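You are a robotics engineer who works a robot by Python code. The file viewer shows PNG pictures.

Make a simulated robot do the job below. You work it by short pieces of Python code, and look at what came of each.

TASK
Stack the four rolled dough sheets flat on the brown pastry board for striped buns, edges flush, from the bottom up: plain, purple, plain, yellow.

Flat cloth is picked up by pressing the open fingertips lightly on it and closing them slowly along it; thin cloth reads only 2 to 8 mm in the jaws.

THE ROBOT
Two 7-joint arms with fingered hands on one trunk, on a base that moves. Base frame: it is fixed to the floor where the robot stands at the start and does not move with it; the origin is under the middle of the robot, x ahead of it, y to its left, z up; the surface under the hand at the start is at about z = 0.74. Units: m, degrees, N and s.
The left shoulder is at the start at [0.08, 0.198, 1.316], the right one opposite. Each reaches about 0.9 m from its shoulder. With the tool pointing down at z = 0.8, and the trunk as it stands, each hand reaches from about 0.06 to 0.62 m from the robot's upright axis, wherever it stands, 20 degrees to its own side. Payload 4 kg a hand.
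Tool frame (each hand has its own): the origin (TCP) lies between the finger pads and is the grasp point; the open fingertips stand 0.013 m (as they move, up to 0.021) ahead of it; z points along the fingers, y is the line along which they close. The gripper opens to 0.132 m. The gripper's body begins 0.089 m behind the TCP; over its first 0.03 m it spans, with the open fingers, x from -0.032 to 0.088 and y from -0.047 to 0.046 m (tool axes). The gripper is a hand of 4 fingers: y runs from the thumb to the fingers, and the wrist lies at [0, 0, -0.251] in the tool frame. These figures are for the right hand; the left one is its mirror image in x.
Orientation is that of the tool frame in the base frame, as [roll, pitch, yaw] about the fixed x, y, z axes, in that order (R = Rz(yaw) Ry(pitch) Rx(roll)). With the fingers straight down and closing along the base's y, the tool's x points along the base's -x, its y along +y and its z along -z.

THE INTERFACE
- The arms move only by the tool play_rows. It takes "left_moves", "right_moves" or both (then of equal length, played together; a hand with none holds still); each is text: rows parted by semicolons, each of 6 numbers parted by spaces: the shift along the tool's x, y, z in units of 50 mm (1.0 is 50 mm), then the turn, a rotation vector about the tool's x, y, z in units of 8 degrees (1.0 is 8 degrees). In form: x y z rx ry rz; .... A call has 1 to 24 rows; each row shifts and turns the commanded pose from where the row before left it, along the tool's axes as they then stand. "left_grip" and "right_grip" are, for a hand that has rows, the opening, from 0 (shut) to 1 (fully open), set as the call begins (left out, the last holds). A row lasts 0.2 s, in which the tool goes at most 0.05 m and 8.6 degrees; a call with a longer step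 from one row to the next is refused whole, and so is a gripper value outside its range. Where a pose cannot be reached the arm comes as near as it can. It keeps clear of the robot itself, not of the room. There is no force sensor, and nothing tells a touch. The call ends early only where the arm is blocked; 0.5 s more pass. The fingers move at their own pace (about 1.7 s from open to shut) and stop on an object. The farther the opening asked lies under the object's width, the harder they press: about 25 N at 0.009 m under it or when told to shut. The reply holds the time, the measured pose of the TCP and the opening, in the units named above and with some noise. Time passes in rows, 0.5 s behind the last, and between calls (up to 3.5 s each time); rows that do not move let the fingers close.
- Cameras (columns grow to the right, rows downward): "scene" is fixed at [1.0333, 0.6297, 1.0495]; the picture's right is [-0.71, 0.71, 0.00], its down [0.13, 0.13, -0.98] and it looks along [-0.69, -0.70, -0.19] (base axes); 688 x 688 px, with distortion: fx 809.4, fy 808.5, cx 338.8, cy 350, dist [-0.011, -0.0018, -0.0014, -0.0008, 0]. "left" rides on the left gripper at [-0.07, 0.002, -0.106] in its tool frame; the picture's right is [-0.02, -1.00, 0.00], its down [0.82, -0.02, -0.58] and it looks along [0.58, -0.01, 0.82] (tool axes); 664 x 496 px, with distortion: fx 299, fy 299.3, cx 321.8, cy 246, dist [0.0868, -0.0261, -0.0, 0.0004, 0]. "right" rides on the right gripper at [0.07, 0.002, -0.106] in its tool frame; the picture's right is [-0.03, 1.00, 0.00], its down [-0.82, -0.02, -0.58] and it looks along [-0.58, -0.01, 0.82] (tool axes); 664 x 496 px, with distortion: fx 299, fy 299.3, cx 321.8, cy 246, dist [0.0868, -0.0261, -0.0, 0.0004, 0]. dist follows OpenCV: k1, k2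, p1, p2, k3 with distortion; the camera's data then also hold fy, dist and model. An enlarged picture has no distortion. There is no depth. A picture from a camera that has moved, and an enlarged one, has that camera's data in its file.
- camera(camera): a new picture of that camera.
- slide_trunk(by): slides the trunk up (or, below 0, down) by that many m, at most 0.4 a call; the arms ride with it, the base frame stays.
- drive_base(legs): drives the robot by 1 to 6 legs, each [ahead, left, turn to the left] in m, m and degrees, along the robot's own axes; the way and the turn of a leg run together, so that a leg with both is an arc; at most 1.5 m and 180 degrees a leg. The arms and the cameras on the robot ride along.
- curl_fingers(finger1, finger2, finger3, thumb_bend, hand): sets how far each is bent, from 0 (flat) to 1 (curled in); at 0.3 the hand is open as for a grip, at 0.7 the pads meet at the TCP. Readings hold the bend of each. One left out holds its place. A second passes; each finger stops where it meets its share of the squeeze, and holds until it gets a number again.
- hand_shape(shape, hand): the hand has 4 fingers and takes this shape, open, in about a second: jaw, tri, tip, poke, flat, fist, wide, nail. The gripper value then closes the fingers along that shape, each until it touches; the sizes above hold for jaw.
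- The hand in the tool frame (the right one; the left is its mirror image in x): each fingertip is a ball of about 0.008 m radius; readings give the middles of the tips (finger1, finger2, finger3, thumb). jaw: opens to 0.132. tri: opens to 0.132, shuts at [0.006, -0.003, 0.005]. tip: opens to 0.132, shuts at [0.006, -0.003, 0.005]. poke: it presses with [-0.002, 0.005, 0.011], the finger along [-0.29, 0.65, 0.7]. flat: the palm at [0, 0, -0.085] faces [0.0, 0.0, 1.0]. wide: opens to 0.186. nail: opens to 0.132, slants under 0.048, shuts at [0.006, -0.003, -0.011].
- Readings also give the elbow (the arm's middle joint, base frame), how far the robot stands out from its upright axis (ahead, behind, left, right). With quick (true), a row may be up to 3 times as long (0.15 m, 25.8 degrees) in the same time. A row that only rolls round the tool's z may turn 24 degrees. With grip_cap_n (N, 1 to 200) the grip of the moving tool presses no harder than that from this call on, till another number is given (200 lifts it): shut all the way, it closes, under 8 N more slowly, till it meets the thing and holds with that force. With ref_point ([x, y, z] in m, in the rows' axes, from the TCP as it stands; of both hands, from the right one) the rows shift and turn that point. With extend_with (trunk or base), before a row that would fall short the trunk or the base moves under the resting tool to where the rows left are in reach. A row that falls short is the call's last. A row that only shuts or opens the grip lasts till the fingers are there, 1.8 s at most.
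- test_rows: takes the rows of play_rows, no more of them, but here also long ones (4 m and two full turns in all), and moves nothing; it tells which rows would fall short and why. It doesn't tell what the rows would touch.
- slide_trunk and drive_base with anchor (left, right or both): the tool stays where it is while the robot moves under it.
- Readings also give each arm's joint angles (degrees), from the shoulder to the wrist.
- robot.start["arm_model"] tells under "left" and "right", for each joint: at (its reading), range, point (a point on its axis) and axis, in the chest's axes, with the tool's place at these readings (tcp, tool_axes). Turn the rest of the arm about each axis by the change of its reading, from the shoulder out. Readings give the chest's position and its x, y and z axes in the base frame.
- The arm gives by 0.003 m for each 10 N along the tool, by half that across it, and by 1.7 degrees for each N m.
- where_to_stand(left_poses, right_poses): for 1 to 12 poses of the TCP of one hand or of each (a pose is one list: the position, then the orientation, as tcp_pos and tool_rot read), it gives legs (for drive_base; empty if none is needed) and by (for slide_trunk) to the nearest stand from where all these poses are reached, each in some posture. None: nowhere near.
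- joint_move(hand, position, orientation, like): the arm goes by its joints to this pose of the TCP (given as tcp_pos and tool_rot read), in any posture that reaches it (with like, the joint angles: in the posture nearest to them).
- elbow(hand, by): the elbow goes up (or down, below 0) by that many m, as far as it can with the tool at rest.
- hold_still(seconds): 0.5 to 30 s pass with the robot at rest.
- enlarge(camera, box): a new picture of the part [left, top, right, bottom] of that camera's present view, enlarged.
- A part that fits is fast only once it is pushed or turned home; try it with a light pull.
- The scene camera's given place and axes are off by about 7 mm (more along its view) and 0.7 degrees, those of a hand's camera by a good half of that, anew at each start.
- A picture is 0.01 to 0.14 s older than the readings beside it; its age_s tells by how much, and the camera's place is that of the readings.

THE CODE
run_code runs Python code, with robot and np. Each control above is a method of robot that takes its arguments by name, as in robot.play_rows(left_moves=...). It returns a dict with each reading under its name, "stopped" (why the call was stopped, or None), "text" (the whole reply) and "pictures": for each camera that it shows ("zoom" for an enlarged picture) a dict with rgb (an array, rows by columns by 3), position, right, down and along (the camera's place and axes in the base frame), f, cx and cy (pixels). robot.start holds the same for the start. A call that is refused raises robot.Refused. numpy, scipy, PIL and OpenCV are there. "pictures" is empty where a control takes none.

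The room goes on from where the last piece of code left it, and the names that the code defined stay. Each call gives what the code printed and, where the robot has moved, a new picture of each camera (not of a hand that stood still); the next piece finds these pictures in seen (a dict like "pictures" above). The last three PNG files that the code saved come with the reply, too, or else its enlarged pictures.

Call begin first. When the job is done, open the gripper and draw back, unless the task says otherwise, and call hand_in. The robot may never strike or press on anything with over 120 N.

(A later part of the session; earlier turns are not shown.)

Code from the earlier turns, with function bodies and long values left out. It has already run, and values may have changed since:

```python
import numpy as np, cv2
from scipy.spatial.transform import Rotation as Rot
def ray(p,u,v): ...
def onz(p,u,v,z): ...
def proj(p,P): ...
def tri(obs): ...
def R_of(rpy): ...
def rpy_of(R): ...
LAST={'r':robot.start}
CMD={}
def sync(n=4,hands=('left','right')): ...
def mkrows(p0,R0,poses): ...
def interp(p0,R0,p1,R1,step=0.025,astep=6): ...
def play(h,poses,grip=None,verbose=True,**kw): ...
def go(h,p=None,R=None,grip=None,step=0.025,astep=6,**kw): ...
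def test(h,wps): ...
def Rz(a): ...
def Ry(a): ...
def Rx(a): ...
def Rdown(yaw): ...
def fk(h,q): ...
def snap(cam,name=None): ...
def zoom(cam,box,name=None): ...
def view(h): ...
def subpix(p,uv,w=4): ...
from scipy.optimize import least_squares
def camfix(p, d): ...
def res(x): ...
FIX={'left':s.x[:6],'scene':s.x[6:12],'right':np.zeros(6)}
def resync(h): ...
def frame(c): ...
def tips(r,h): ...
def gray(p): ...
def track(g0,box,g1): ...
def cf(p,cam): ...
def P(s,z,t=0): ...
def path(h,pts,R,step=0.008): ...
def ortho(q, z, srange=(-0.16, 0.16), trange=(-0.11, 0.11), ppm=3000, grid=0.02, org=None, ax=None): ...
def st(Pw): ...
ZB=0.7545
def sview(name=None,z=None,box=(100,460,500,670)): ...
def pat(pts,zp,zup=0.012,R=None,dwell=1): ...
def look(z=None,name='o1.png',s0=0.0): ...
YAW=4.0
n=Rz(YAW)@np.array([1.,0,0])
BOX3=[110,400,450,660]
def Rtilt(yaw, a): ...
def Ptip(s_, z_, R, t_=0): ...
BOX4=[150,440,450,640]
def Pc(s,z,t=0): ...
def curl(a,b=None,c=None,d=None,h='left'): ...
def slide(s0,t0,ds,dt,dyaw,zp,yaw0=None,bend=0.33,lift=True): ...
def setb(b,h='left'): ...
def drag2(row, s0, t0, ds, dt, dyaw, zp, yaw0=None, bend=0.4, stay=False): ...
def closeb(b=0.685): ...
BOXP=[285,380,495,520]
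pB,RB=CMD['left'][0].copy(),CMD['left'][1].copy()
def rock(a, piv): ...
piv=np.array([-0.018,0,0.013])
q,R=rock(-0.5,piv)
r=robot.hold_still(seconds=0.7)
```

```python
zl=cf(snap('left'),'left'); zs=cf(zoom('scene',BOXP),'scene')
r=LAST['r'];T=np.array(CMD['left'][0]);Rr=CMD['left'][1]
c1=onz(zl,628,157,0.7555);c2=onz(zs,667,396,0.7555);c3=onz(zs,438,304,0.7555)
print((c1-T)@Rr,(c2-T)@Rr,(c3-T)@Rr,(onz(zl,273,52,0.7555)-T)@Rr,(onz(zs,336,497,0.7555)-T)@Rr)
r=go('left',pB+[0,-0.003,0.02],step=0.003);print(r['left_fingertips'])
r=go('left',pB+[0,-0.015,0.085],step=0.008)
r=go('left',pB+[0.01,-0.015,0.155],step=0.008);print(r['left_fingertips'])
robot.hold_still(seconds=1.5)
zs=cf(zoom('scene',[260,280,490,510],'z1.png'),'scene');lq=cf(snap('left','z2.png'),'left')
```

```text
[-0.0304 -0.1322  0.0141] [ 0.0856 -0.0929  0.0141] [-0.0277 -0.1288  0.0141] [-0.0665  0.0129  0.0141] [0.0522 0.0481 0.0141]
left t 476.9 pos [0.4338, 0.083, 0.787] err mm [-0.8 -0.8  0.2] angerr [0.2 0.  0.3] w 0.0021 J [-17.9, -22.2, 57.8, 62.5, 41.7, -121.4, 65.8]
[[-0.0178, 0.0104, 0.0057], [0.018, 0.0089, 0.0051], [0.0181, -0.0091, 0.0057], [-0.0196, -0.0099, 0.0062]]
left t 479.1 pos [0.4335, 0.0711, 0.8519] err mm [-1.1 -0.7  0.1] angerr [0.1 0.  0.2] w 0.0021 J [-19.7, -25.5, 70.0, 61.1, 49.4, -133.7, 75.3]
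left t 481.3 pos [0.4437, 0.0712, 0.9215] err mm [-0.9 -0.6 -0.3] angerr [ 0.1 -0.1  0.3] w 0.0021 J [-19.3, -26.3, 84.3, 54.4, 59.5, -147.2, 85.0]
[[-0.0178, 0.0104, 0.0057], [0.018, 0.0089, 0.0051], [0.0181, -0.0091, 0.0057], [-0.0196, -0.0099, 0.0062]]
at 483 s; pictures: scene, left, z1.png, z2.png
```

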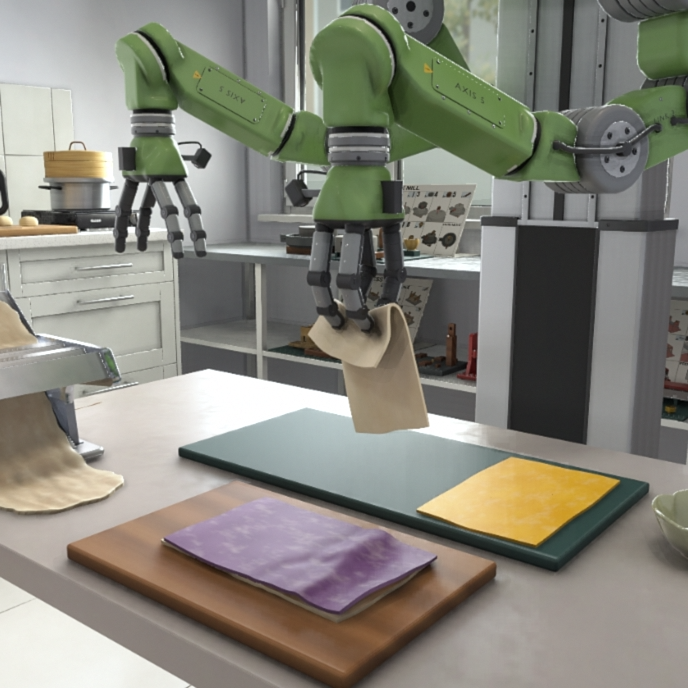

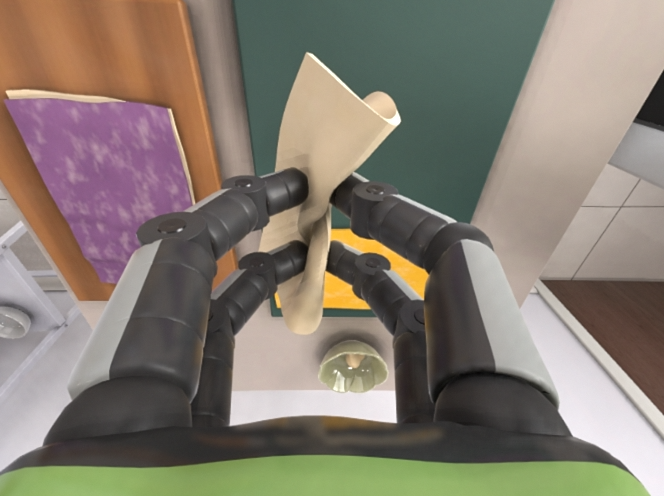

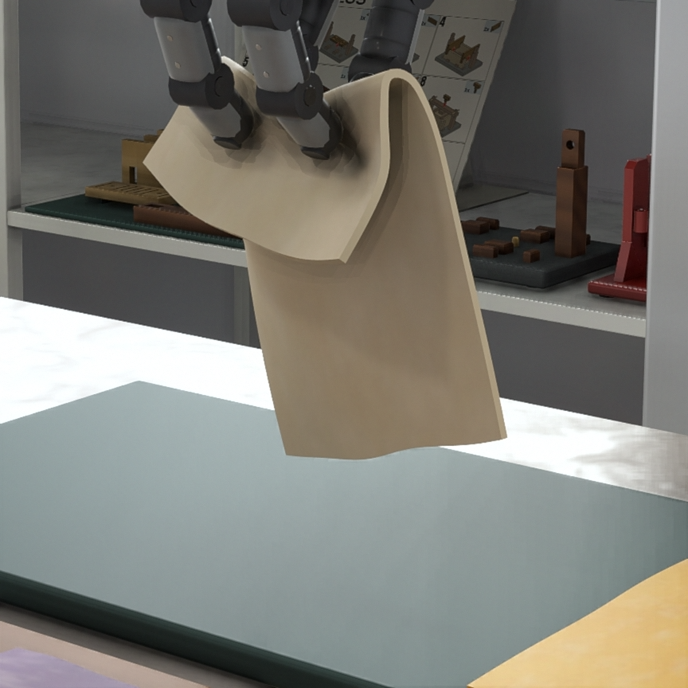

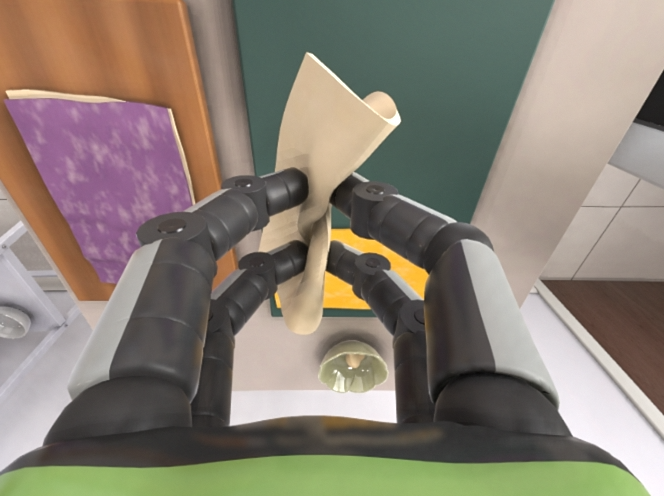

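```python
resync('left')
r=go('left',[0.54,0.07,0.925],Rdown(-40)@Ry(-8),step=0.01,astep=3)
RH=Rdown(YAW)@Ry(-17)
test('left',[(P(-0.09,0.915,0.006),RH)])
r=go('left',P(-0.090,0.918,0.006),RH,step=0.008,astep=2.5)
r=robot.slide_trunk(by=-0.06,anchor='left');print(r['chest position'],r['left_joint angles'],r['left_tcp_pos'])
r=robot.hold_still(seconds=2);LAST['r']=r
zs=cf(zoom('scene',[100,310,380,590],'z1.png'),'scene');lq=cf(snap('left','z2.png'),'left')
```

```text
left t 487.1 pos [0.5411, 0.0686, 0.9268] err mm [ 1.1 -1.4  1.8] angerr [ 0.3 -0.3 -0.1] w 0.0022 J [-13.8, -8.3, 77.1, 41.1, 49.4, -128.5, 110.5]
every row is in reach
left fingertips at the last pose, as now bent (base frame): [[0.652, 0.091, 0.916], [0.618, 0.088, 0.906], [0.619, 0.071, 0.905], [0.652, 0.071, 0.916]]
left t 491.5 pos [0.6336, 0.0791, 0.9192] err mm [ 0.1 -1.4  1.2] angerr [ 0.1 -0.2 -0.3] w 0.0025 J [-14.4, 6.4, 65.0, 34.6, 29.5, -108.8, 142.3]
[0.0034, -0.0004, 1.2427] [-14.4, 9.1, 68.5, 35.3, 35.1, -119.0, 147.1] [0.6331, 0.0796, 0.9201]
at 495 s; pictures: scene, right, left, z1.png, z2.png
```

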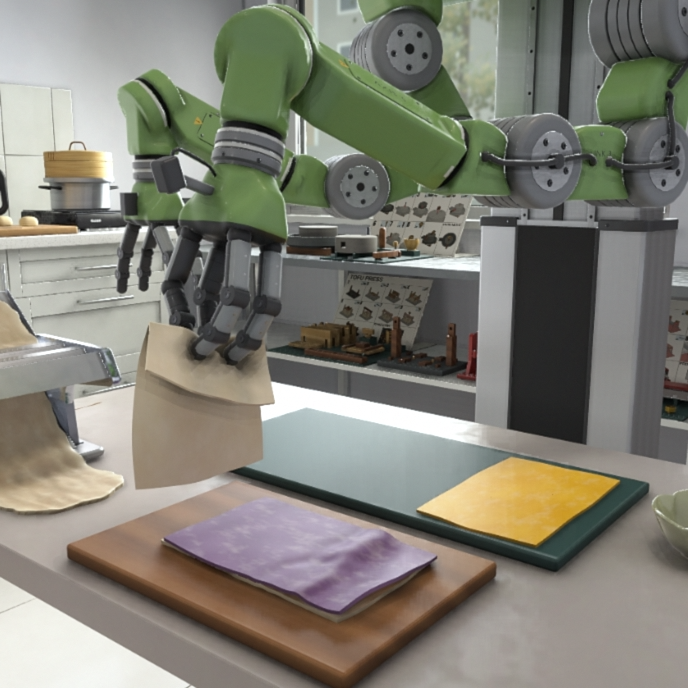

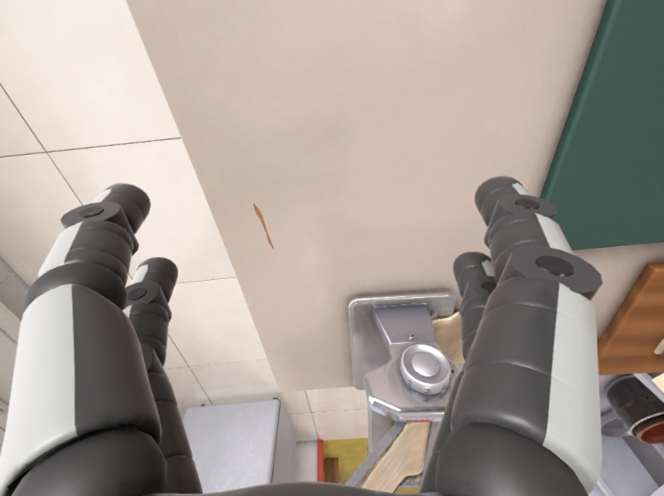

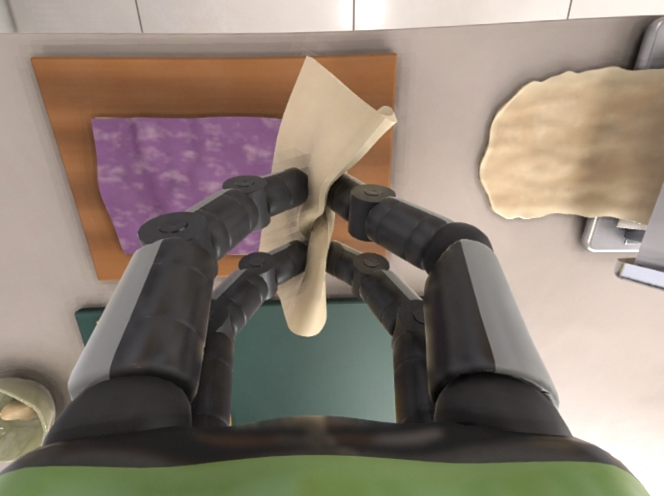

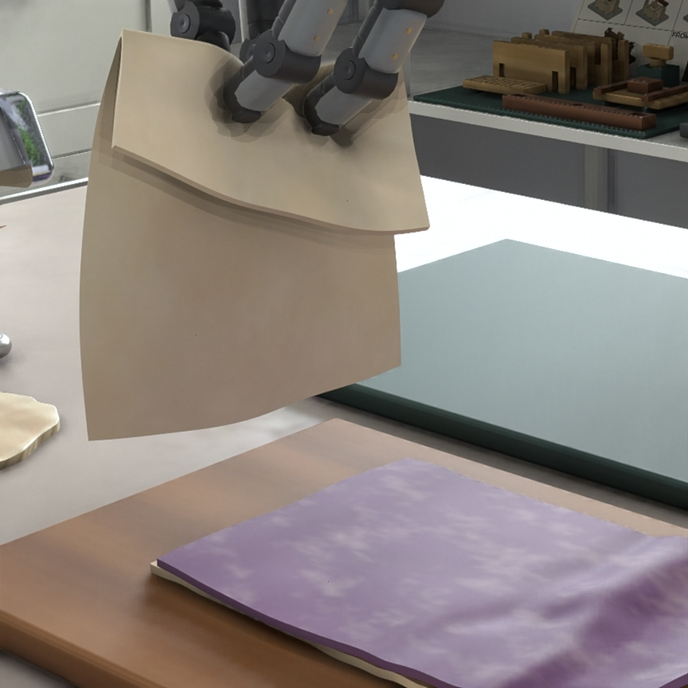

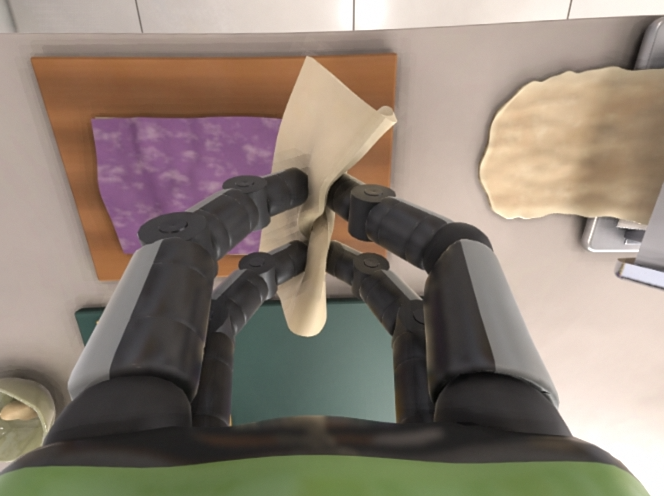

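```python
resync('right')
r=go('right',[0.43,-0.27,0.90],Rdown(58),step=0.015,astep=5)
rq=snap('right')
uv=proj(rq,P(-0.09,0.80))[0];print(uv)
zr=zoom('right',[uv[0]-90,uv[1]-70,uv[0]+90,uv[1]+65],'z1.png')
zs=cf(zoom('scene',[100,310,380,590],'z2.png'),'scene')
```

```text
right t 498.5 pos [0.4308, -0.2679, 0.9002] err mm [0.8 2.1 0.2] angerr [-0.   0.1 -0.1] w 0.1319 J [11.4, -35.3, 95.2, 56.9, 110.1, 159.2, -49.2]
[341.6856 429.7792]
at 500 s; pictures: scene, right, z1.png, z2.png
```

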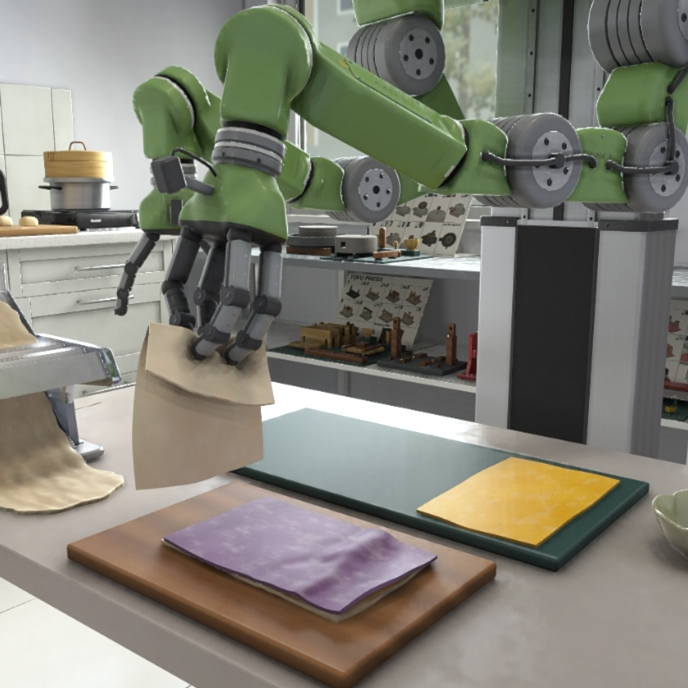

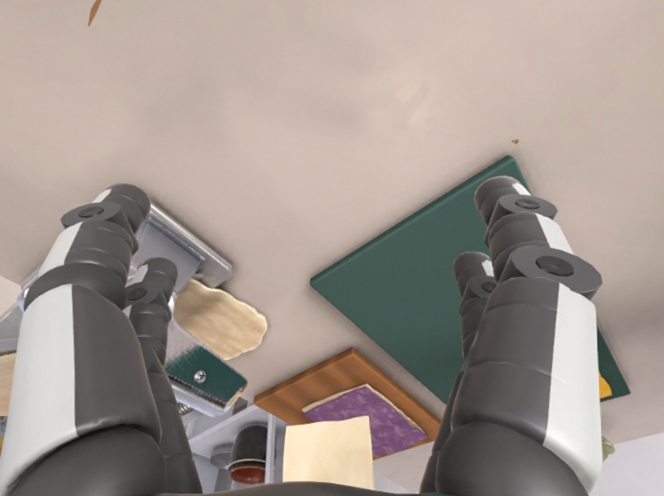

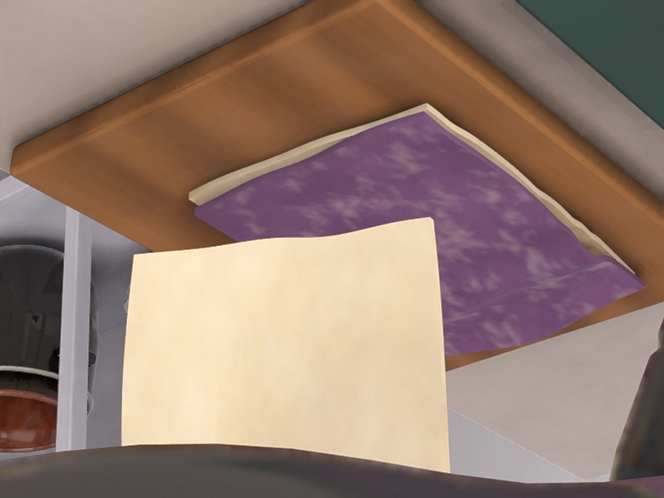

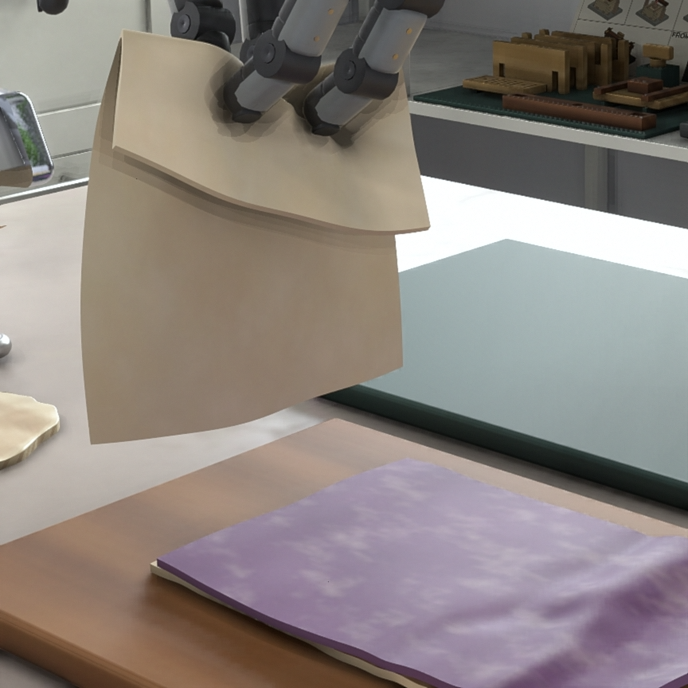

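```python
PUR=np.array([P(-0.0965,0.7605,-0.0605),P(-0.0945,0.7605,0.061),P(0.098,0.7610,-0.0625)])
print([st(onz(zs,*q,0.7605)) for q in [(402,460),(157,559)]])
def fitcam(q,Pw,uv):
    f=lambda d: np.r_[(proj(camfix(q,d),Pw)-uv).ravel()/2,d[:3]/0.004,d[3:]/0.007]
    s=least_squares(f,np.zeros(6));print(s.x,s.fun[:-6]*2);return s.x
FIX['right']=fitcam(zr,PUR,np.array([(424,112),(194,213),(645,287)]))
zr2=camfix(zr,FIX['right'])
for a,b in [((91,443),(134,255)),((403,367),(432,219))]:
    X,er=tri([(zs,*a),(zr2,*b)]);print(st(X),er)
print(st(LAST['r']['left_tcp_pos']))
```

```text
[array([-0.0962, -0.0565,  0.7605]), array([-0.0947,  0.0615,  0.7605])]
[ 0.003  -0.0014 -0.0023  0.0018  0.0122  0.0036] [ 0.0429  1.5795 -0.8499 -2.4219  1.239   0.5846]
[-0.1318  0.0598  0.7925] [np.float64(0.000363343959620893), np.float64(0.0003633439596207626)]
[-0.0938 -0.056   0.7991] [np.float64(0.00032976662493923366), np.float64(0.00032976662493934805)]
[-0.0906  0.0067  0.9197]
at 500 s; pictures: none, as the robot has not moved
```

```python
resync('left')
YB=YAW+18
def RB_(pitch,yaw=None): return Rdown(YB if yaw is None else yaw)@Ry(-pitch)
test('left',[(P(-0.075,0.905,0.0),RB_(19)),(P(-0.07,0.88,0),RB_(19)),(P(-0.02,0.83,0),RB_(15)),(P(0.005,0.80,0),RB_(8)),(P(0.02,0.778,0),RB_(0))])
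r=go('left',P(-0.074,0.905,-0.002),RB_(19),step=0.003,astep=1.5)
r=robot.hold_still(seconds=1.5);LAST['r']=r
BR=[uv[0]-90,uv[1]-70,uv[0]+90,uv[1]+65]
zr=camfix(zoom('right',BR,'z1.png'),FIX['right'])
zs=cf(zoom('scene',[100,340,380,620],'z2.png'),'scene')
```

```text
every row is in reach
left fingertips at the last pose, as now bent (base frame): [[0.632, 0.206, 0.772], [0.599, 0.191, 0.773], [0.606, 0.175, 0.773], [0.638, 0.188, 0.773]]
left t 503.3 pos [0.6232, 0.0954, 0.9056] err mm [-1.2 -0.5  0.6] angerr [ 0.2  0.2 -0.2] w 0.0018 J [-16.0, 4.9, 72.9, 32.9, 27.6, -117.4, 164.7]
at 505 s; pictures: scene, left, z1.png, z2.png
```

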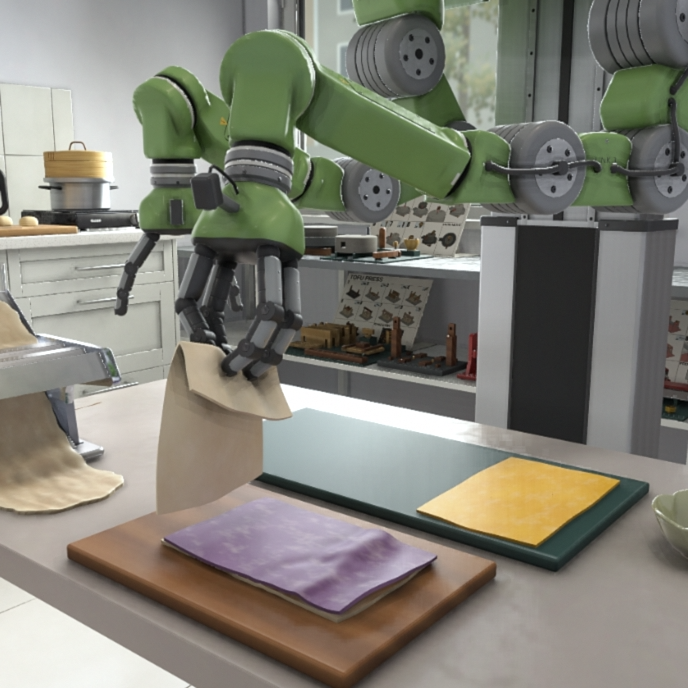

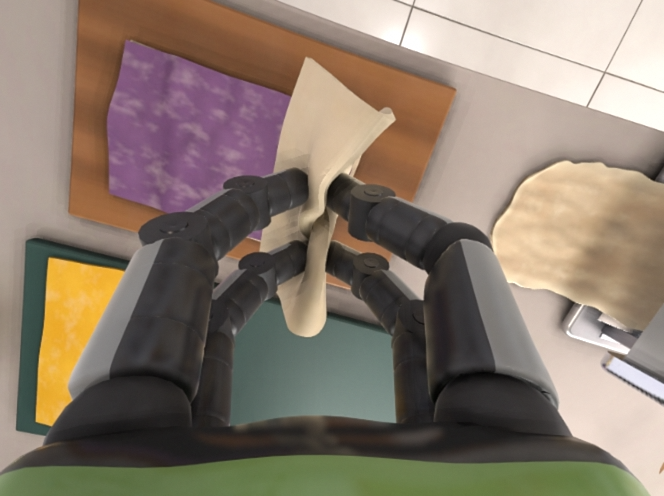

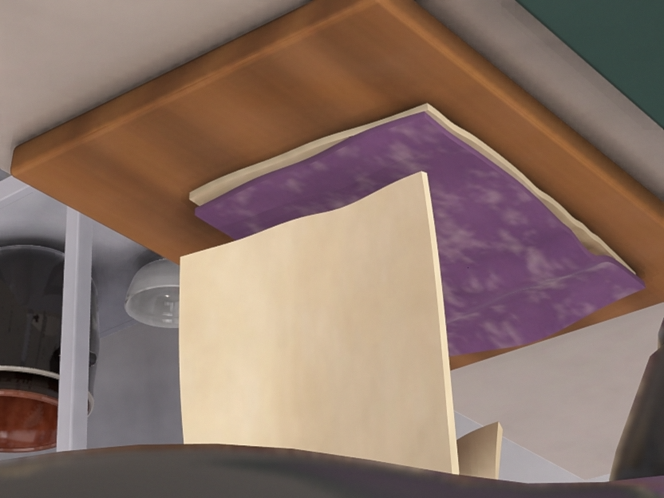

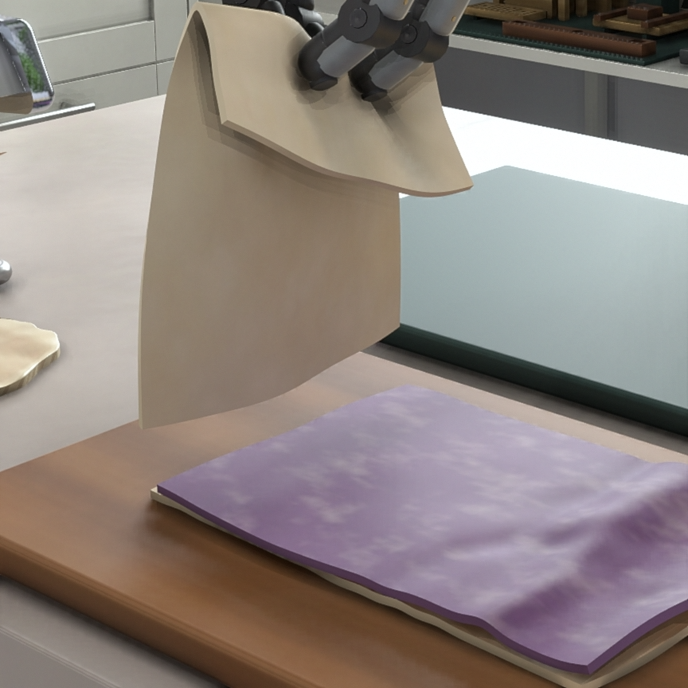

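```python
for a,b in [((141,428),(181,257)),((399,324),(425,172))]:
    X,er=tri([(zs,*a),(zr,*b)]);print(st(X),er)
print(st(LAST['r']['left_tcp_pos']),st(CMD['left'][0]))
```

```text
[-0.0993  0.0635  0.7807] [np.float64(0.0003818740568966185), np.float64(0.0003818740568967522)]
[-0.0995 -0.0587  0.7846] [np.float64(0.00015925418718189374), np.float64(0.0001592541871819064)]
[-0.0744 -0.0032  0.9056] [-0.074 -0.002  0.905]
at 505 s; pictures: none, as the robot has not moved
```

```python
def lay(pts,Rf,step=0.004):
    p0,R0=CMD['left'];poses=[]
    for s_,t_,z_,a in pts:
        poses+=interp(p0,R0,P(s_,z_,t_),Rf(a),step,1.5);p0,R0=poses[-1]
    return play('left',poses)
lay([(-0.069,-0.004,0.893,19.5)],RB_,0.003)
lay([(-0.069,-0.004,0.884,19.5),(-0.065,-0.004,0.878,19.5),(-0.058,-0.004,0.871,19.5),(-0.045,-0.004,0.857,19)],RB_)
zr=camfix(zoom('right',BR,'z1.png'),FIX['right'])
zs=cf(zoom('scene',BOX3,'z2.png'),'scene')
```

```text
left t 506.4 pos [0.621, 0.1009, 0.8943] err mm [-1.1  0.1  1.3] angerr [ 0.1 -0.1  0.1] w 0.0018 J [-15.6, 3.0, 72.5, 34.4, 26.3, -115.4, 163.6]
left t 509.6 pos [0.6202, 0.1244, 0.8573] err mm [-0.2 -0.3  0.3] angerr [ 0.  -0.   0.1] w 0.0018 J [-12.6, 0.0, 69.9, 36.2, 24.8, -109.9, 158.6]
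at 510 s; pictures: scene, left, z1.png, z2.png
```

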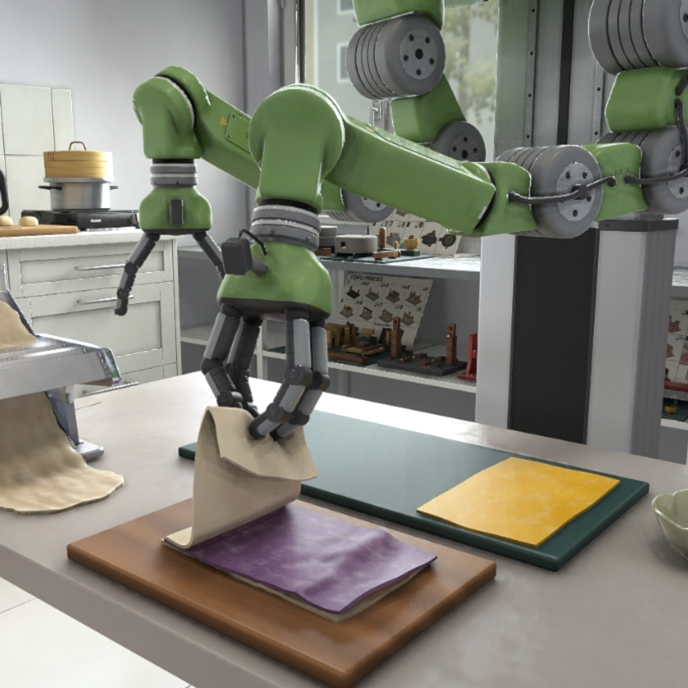

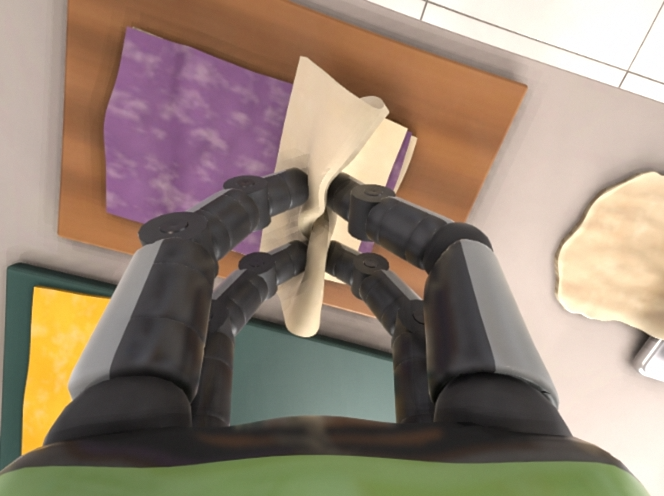

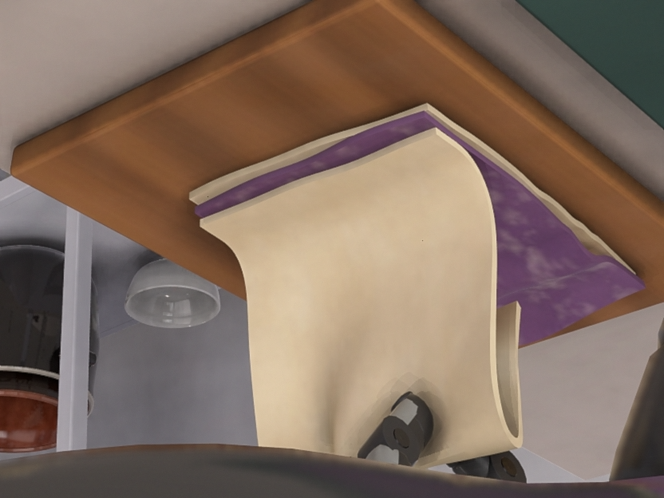

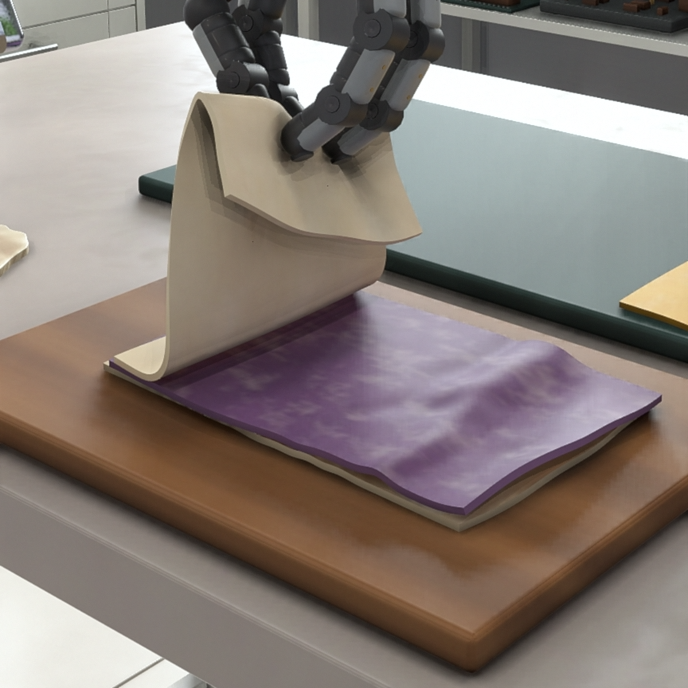

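```python
lay([(-0.030,-0.004,0.838,17),(-0.015,-0.005,0.820,13),(-0.003,-0.006,0.806,8)],RB_)
zr=camfix(zoom('right',BR,'z1.png'),FIX['right'])
zs=cf(zoom('scene',BOX4,'z2.png'),'scene')
```

```text
left t 513.8 pos [0.6158, 0.1654, 0.8056] err mm [ 0.3 -1.1 -0.4] angerr [ 0.2 -0.   0.4] w 0.0018 J [-5.2, 8.4, 62.4, 27.1, 31.8, -110.3, 153.0]
at 514 s; pictures: scene, left, z1.png, z2.png
```

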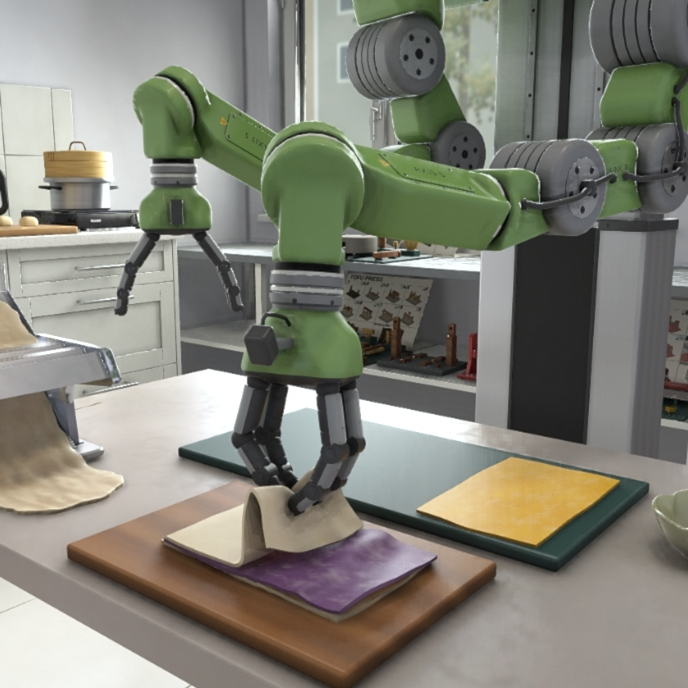

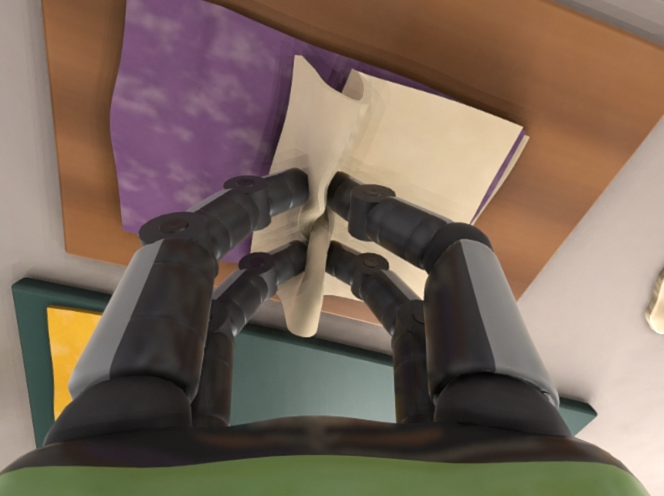

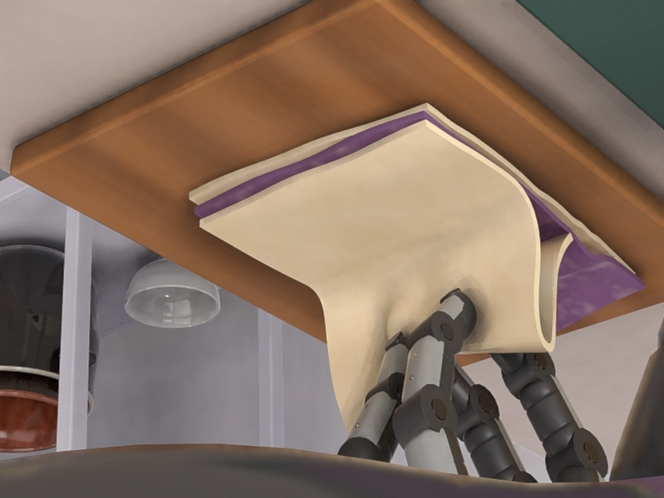

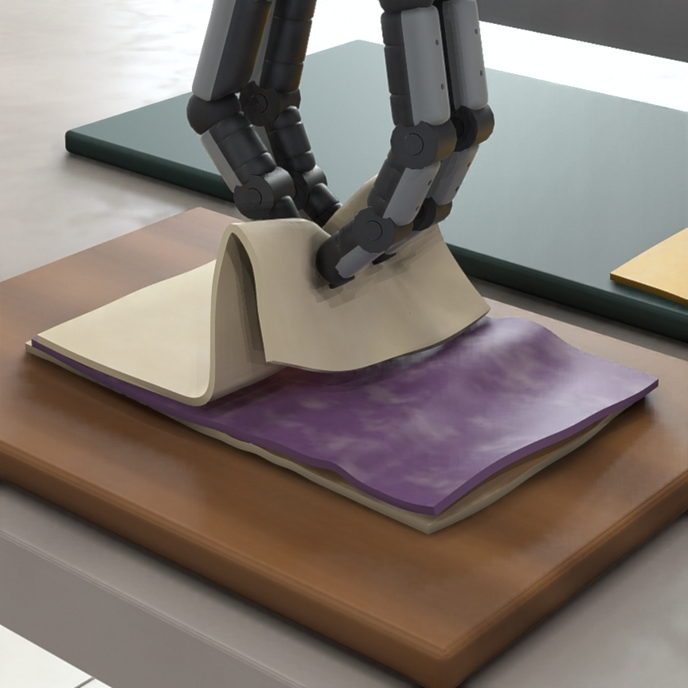

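```python
def RBt(x):
    a,pitch=x; return Rot.from_rotvec(n*np.radians(a)).as_matrix()@RB_(pitch)
test('left',[(P(0.0,0.803,-0.004),RBt((25,6))),(P(0.012,0.786,-0.004),RBt((25,0)))])
lay([(-0.002,-0.004,0.804,(25,6))],RBt)
zoom('scene',BOX4,'z1.png')
lay([(0.005,-0.004,0.795,(25,3)),(0.011,-0.004,0.788,(22,0))],RBt,0.003)
zoom('scene',BOX4,'z2.png');zoom('right',BR,'z3.png')
```

```text
every row is in reach
left fingertips at the last pose, as now bent (base frame): [[0.629, 0.197, 0.786], [0.596, 0.184, 0.782], [0.602, 0.17, 0.775], [0.635, 0.181, 0.78]]
left t 517.6 pos [0.6164, 0.1666, 0.8038] err mm [-1.  -1.  -0.2] angerr [-0.1  0.1  0.1] w 0.0026 J [-15.6, 21.0, 50.8, 18.7, 10.8, -114.7, 163.4]
left t 520.2 pos [0.6143, 0.1801, 0.788] err mm [-2.2 -0.5  0. ] angerr [ 0.1 -0.1 -0.2] w 0.0026 J [-11.7, 26.9, 45.8, 14.6, 16.3, -114.1, 161.3]
at 520 s; pictures: scene, left, z1.png, z2.png, z3.png
```

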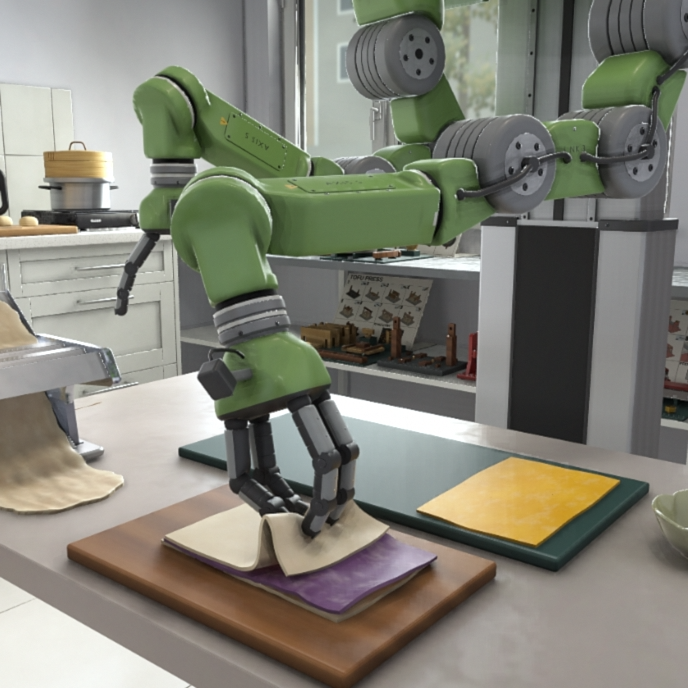

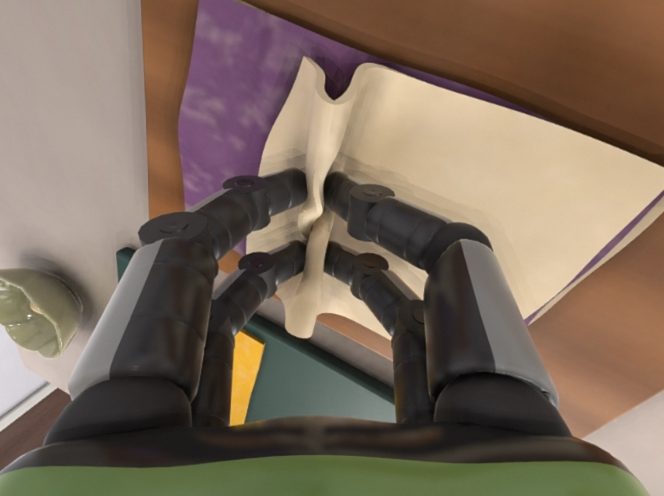

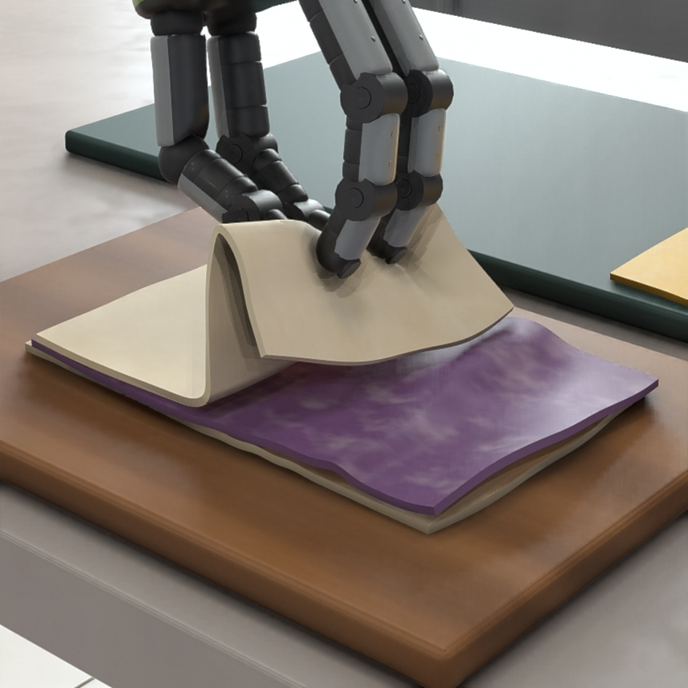

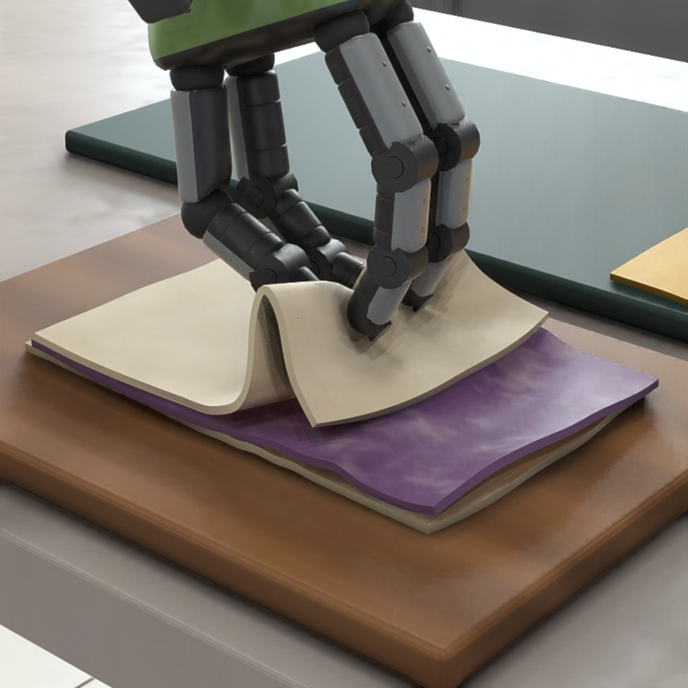

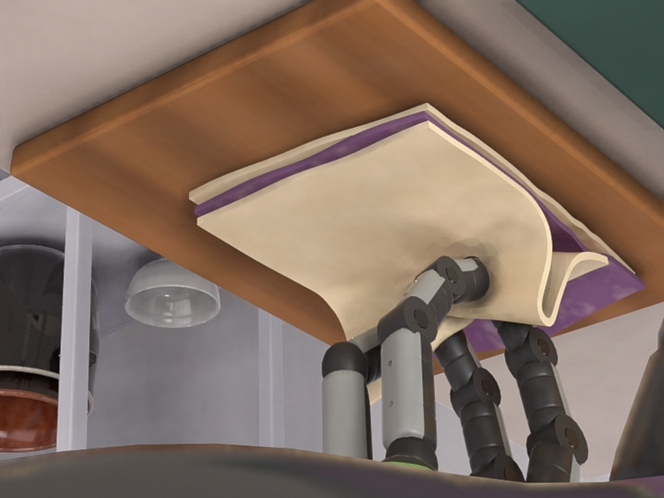

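```python
lay([(0.016,-0.003,0.7825,(10,0)),(0.018,-0.002,0.780,(0,0))],RBt,0.002)
curl(0.66,0.66,0.66,0.66)
curl(0.60,0.60,0.62,0.62)
zoom('scene',BOX4,'z1.png')
r=go('left',CMD['left'][0]+[0,0,0.05],step=0.006)
zl=look(z=ZB+0.009)
b=sview('o2.png',z=ZB+0.009,box=(90,460,490,670))
```

```text
left t 523.8 pos [0.6165, 0.189, 0.7813] err mm [-1.5  1.3  1.3] angerr [ 0.3 -0.1  0.1] w 0.0027 J [-1.1, 20.0, 52.9, 18.5, 35.8, -111.2, 149.3]
524.8 [0.66, 0.66, 0.66, 0.67] [[15.0, 5.3], [14.0, 4.6], [-14.0, 4.7], [-14.6, 6.5]] [0.6171, 0.1878, 0.7798]
525.8 [0.6, 0.6, 0.62, 0.63] [[23.7, 5.3], [23.8, 6.6], [-21.3, 5.1], [-20.7, 6.4]] [0.6171, 0.1879, 0.7796]
left t 528.0 pos [0.6174, 0.1866, 0.8302] err mm [-0.6 -1.1  0.2] angerr [ 0.3 -0.1  0.1] w 0.0299 J [-1.3, 19.1, 61.4, 16.1, 39.9, -118.7, 153.5]
left t 529.3 pos [0.6256, 0.1695, 0.8642] err mm [-1.6 -0.7 -0.8] angerr [ 0.4 -0.1  0.1] w 0.1227 J [-3.1, 23.1, 61.2, 15.4, 42.7, -123.7, 140.2]
at 529 s; pictures: scene, left, z1.png, o1.png, o2.png
```

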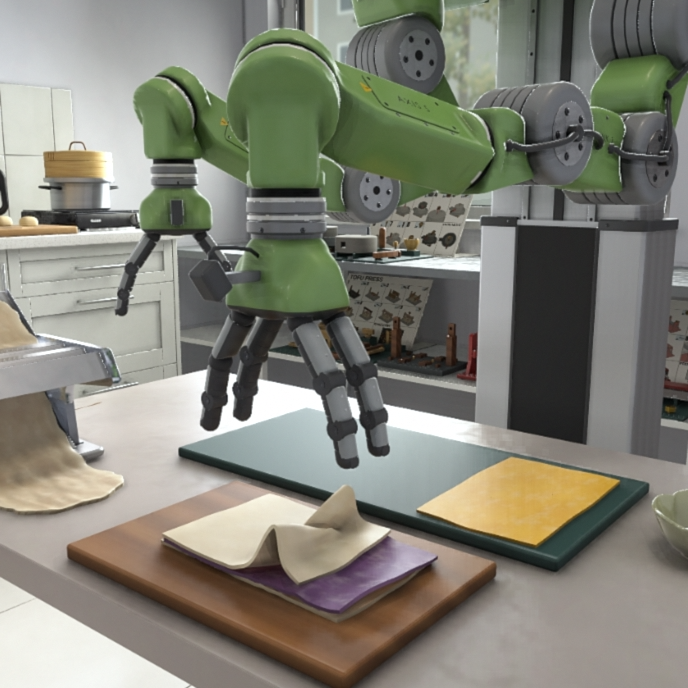

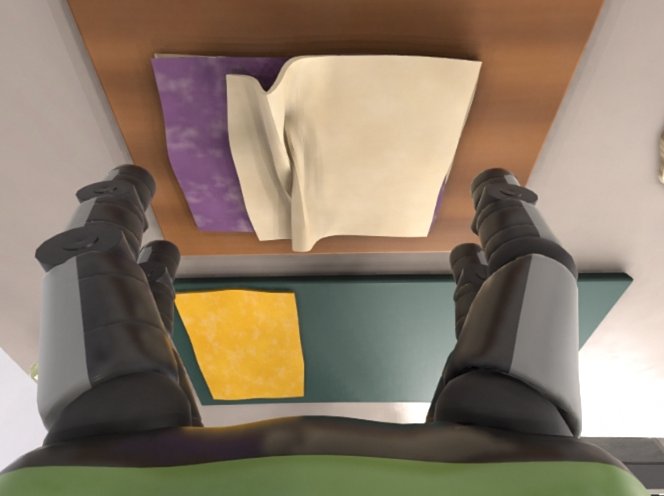

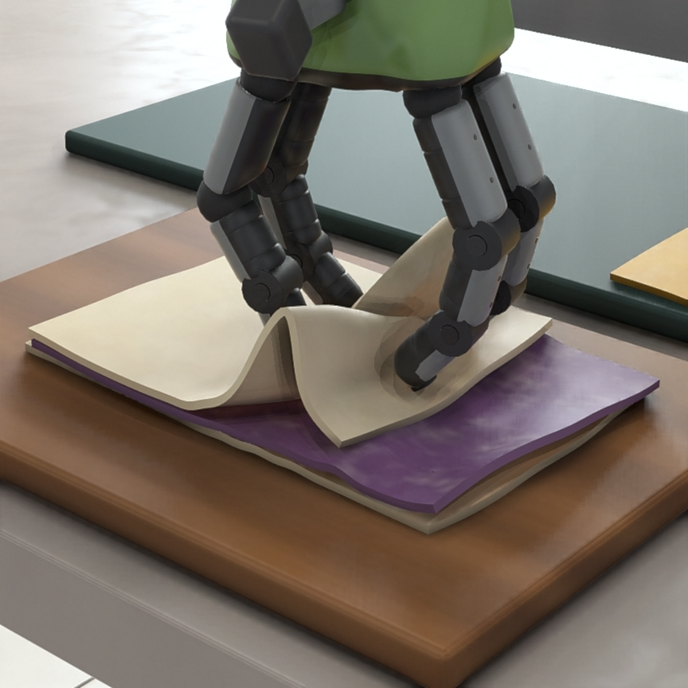

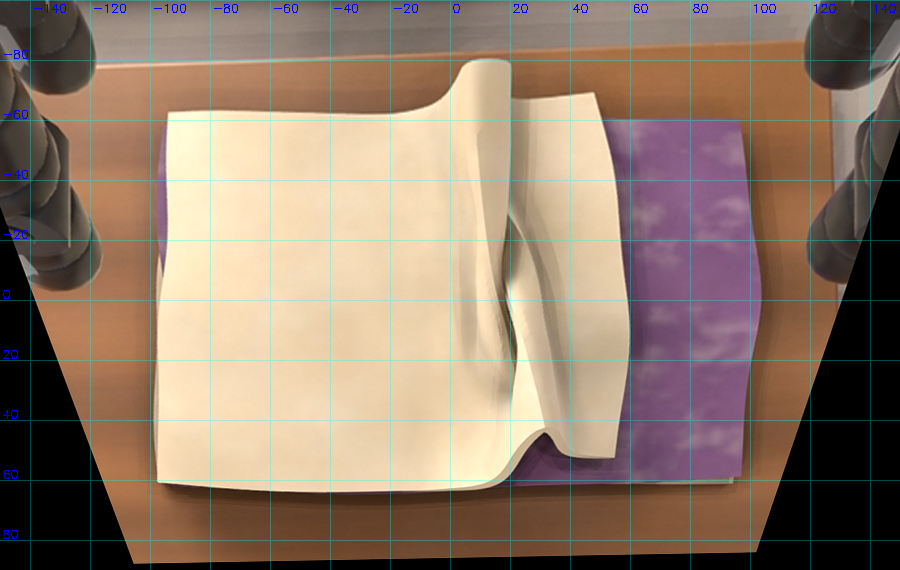

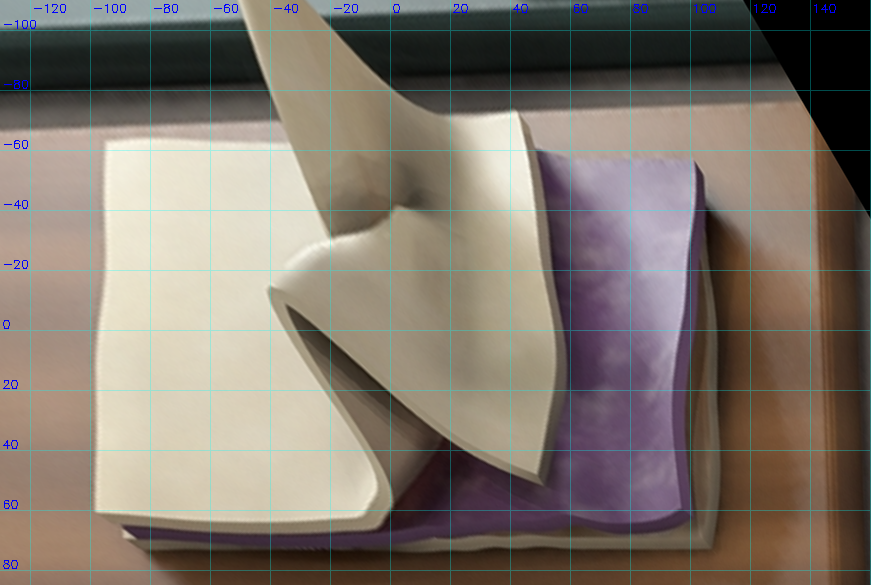

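```python
Rk=Rdown(YAW-9)
cen=Pc(0.044,0,-0.008)-0.033*Rk[:,1]
r=go('left',cen+[0,0,0.83],Rk,step=0.015,grip_cap_n=40)
setb([0.55,0.55,0.40,0.40])
r=go('left',cen+[0,0,0.788],step=0.008)
r=go('left',cen+[0,0,0.7738],step=0.003);print(r['left_fingertips'])
zoom('scene',BOX4,'z1.png')
curl(0.47,0.47)
zoom('scene',BOX4,'z2.png')
```

```text
left t 530.5 pos [0.6059, 0.1814, 0.8298] err mm [-2.4  1.1 -0.2] angerr [ 0.4 -0.   0.2] w 0.1317 J [-2.0, 15.3, 62.7, 20.4, 41.5, -121.7, 129.0]
[0.55, 0.55, 0.4, 0.42] [[32.8, 4.4], [33.2, 4.9], [-58.3, 5.4], [-57.9, 4.2]]
left t 534.1 pos [0.6077, 0.1803, 0.7887] err mm [-0.6 -0.   0.7] angerr [ 0.1 -0.   0.2] w 0.0755 J [-2.0, 16.3, 55.6, 22.6, 38.4, -115.7, 125.7]
left t 535.5 pos [0.6074, 0.1798, 0.7765] err mm [-0.9 -0.5  2.7] angerr [ 0.1 -0.1  0.2] w 0.0758 J [-2.0, 16.8, 53.5, 22.7, 37.2, -113.4, 124.5]
[[-0.0175, 0.0328, 0.0044], [0.0183, 0.0332, 0.0049], [0.018, -0.0583, 0.0054], [-0.0189, -0.0579, 0.0042]]
536.4 [0.49, 0.49, 0.4, 0.42] [[43.0, 5.2], [43.2, 5.1], [-57.7, 4.7], [-56.8, 4.3]] [0.6076, 0.1792, 0.7763]
at 537 s; pictures: scene, left, z1.png, z2.png
```

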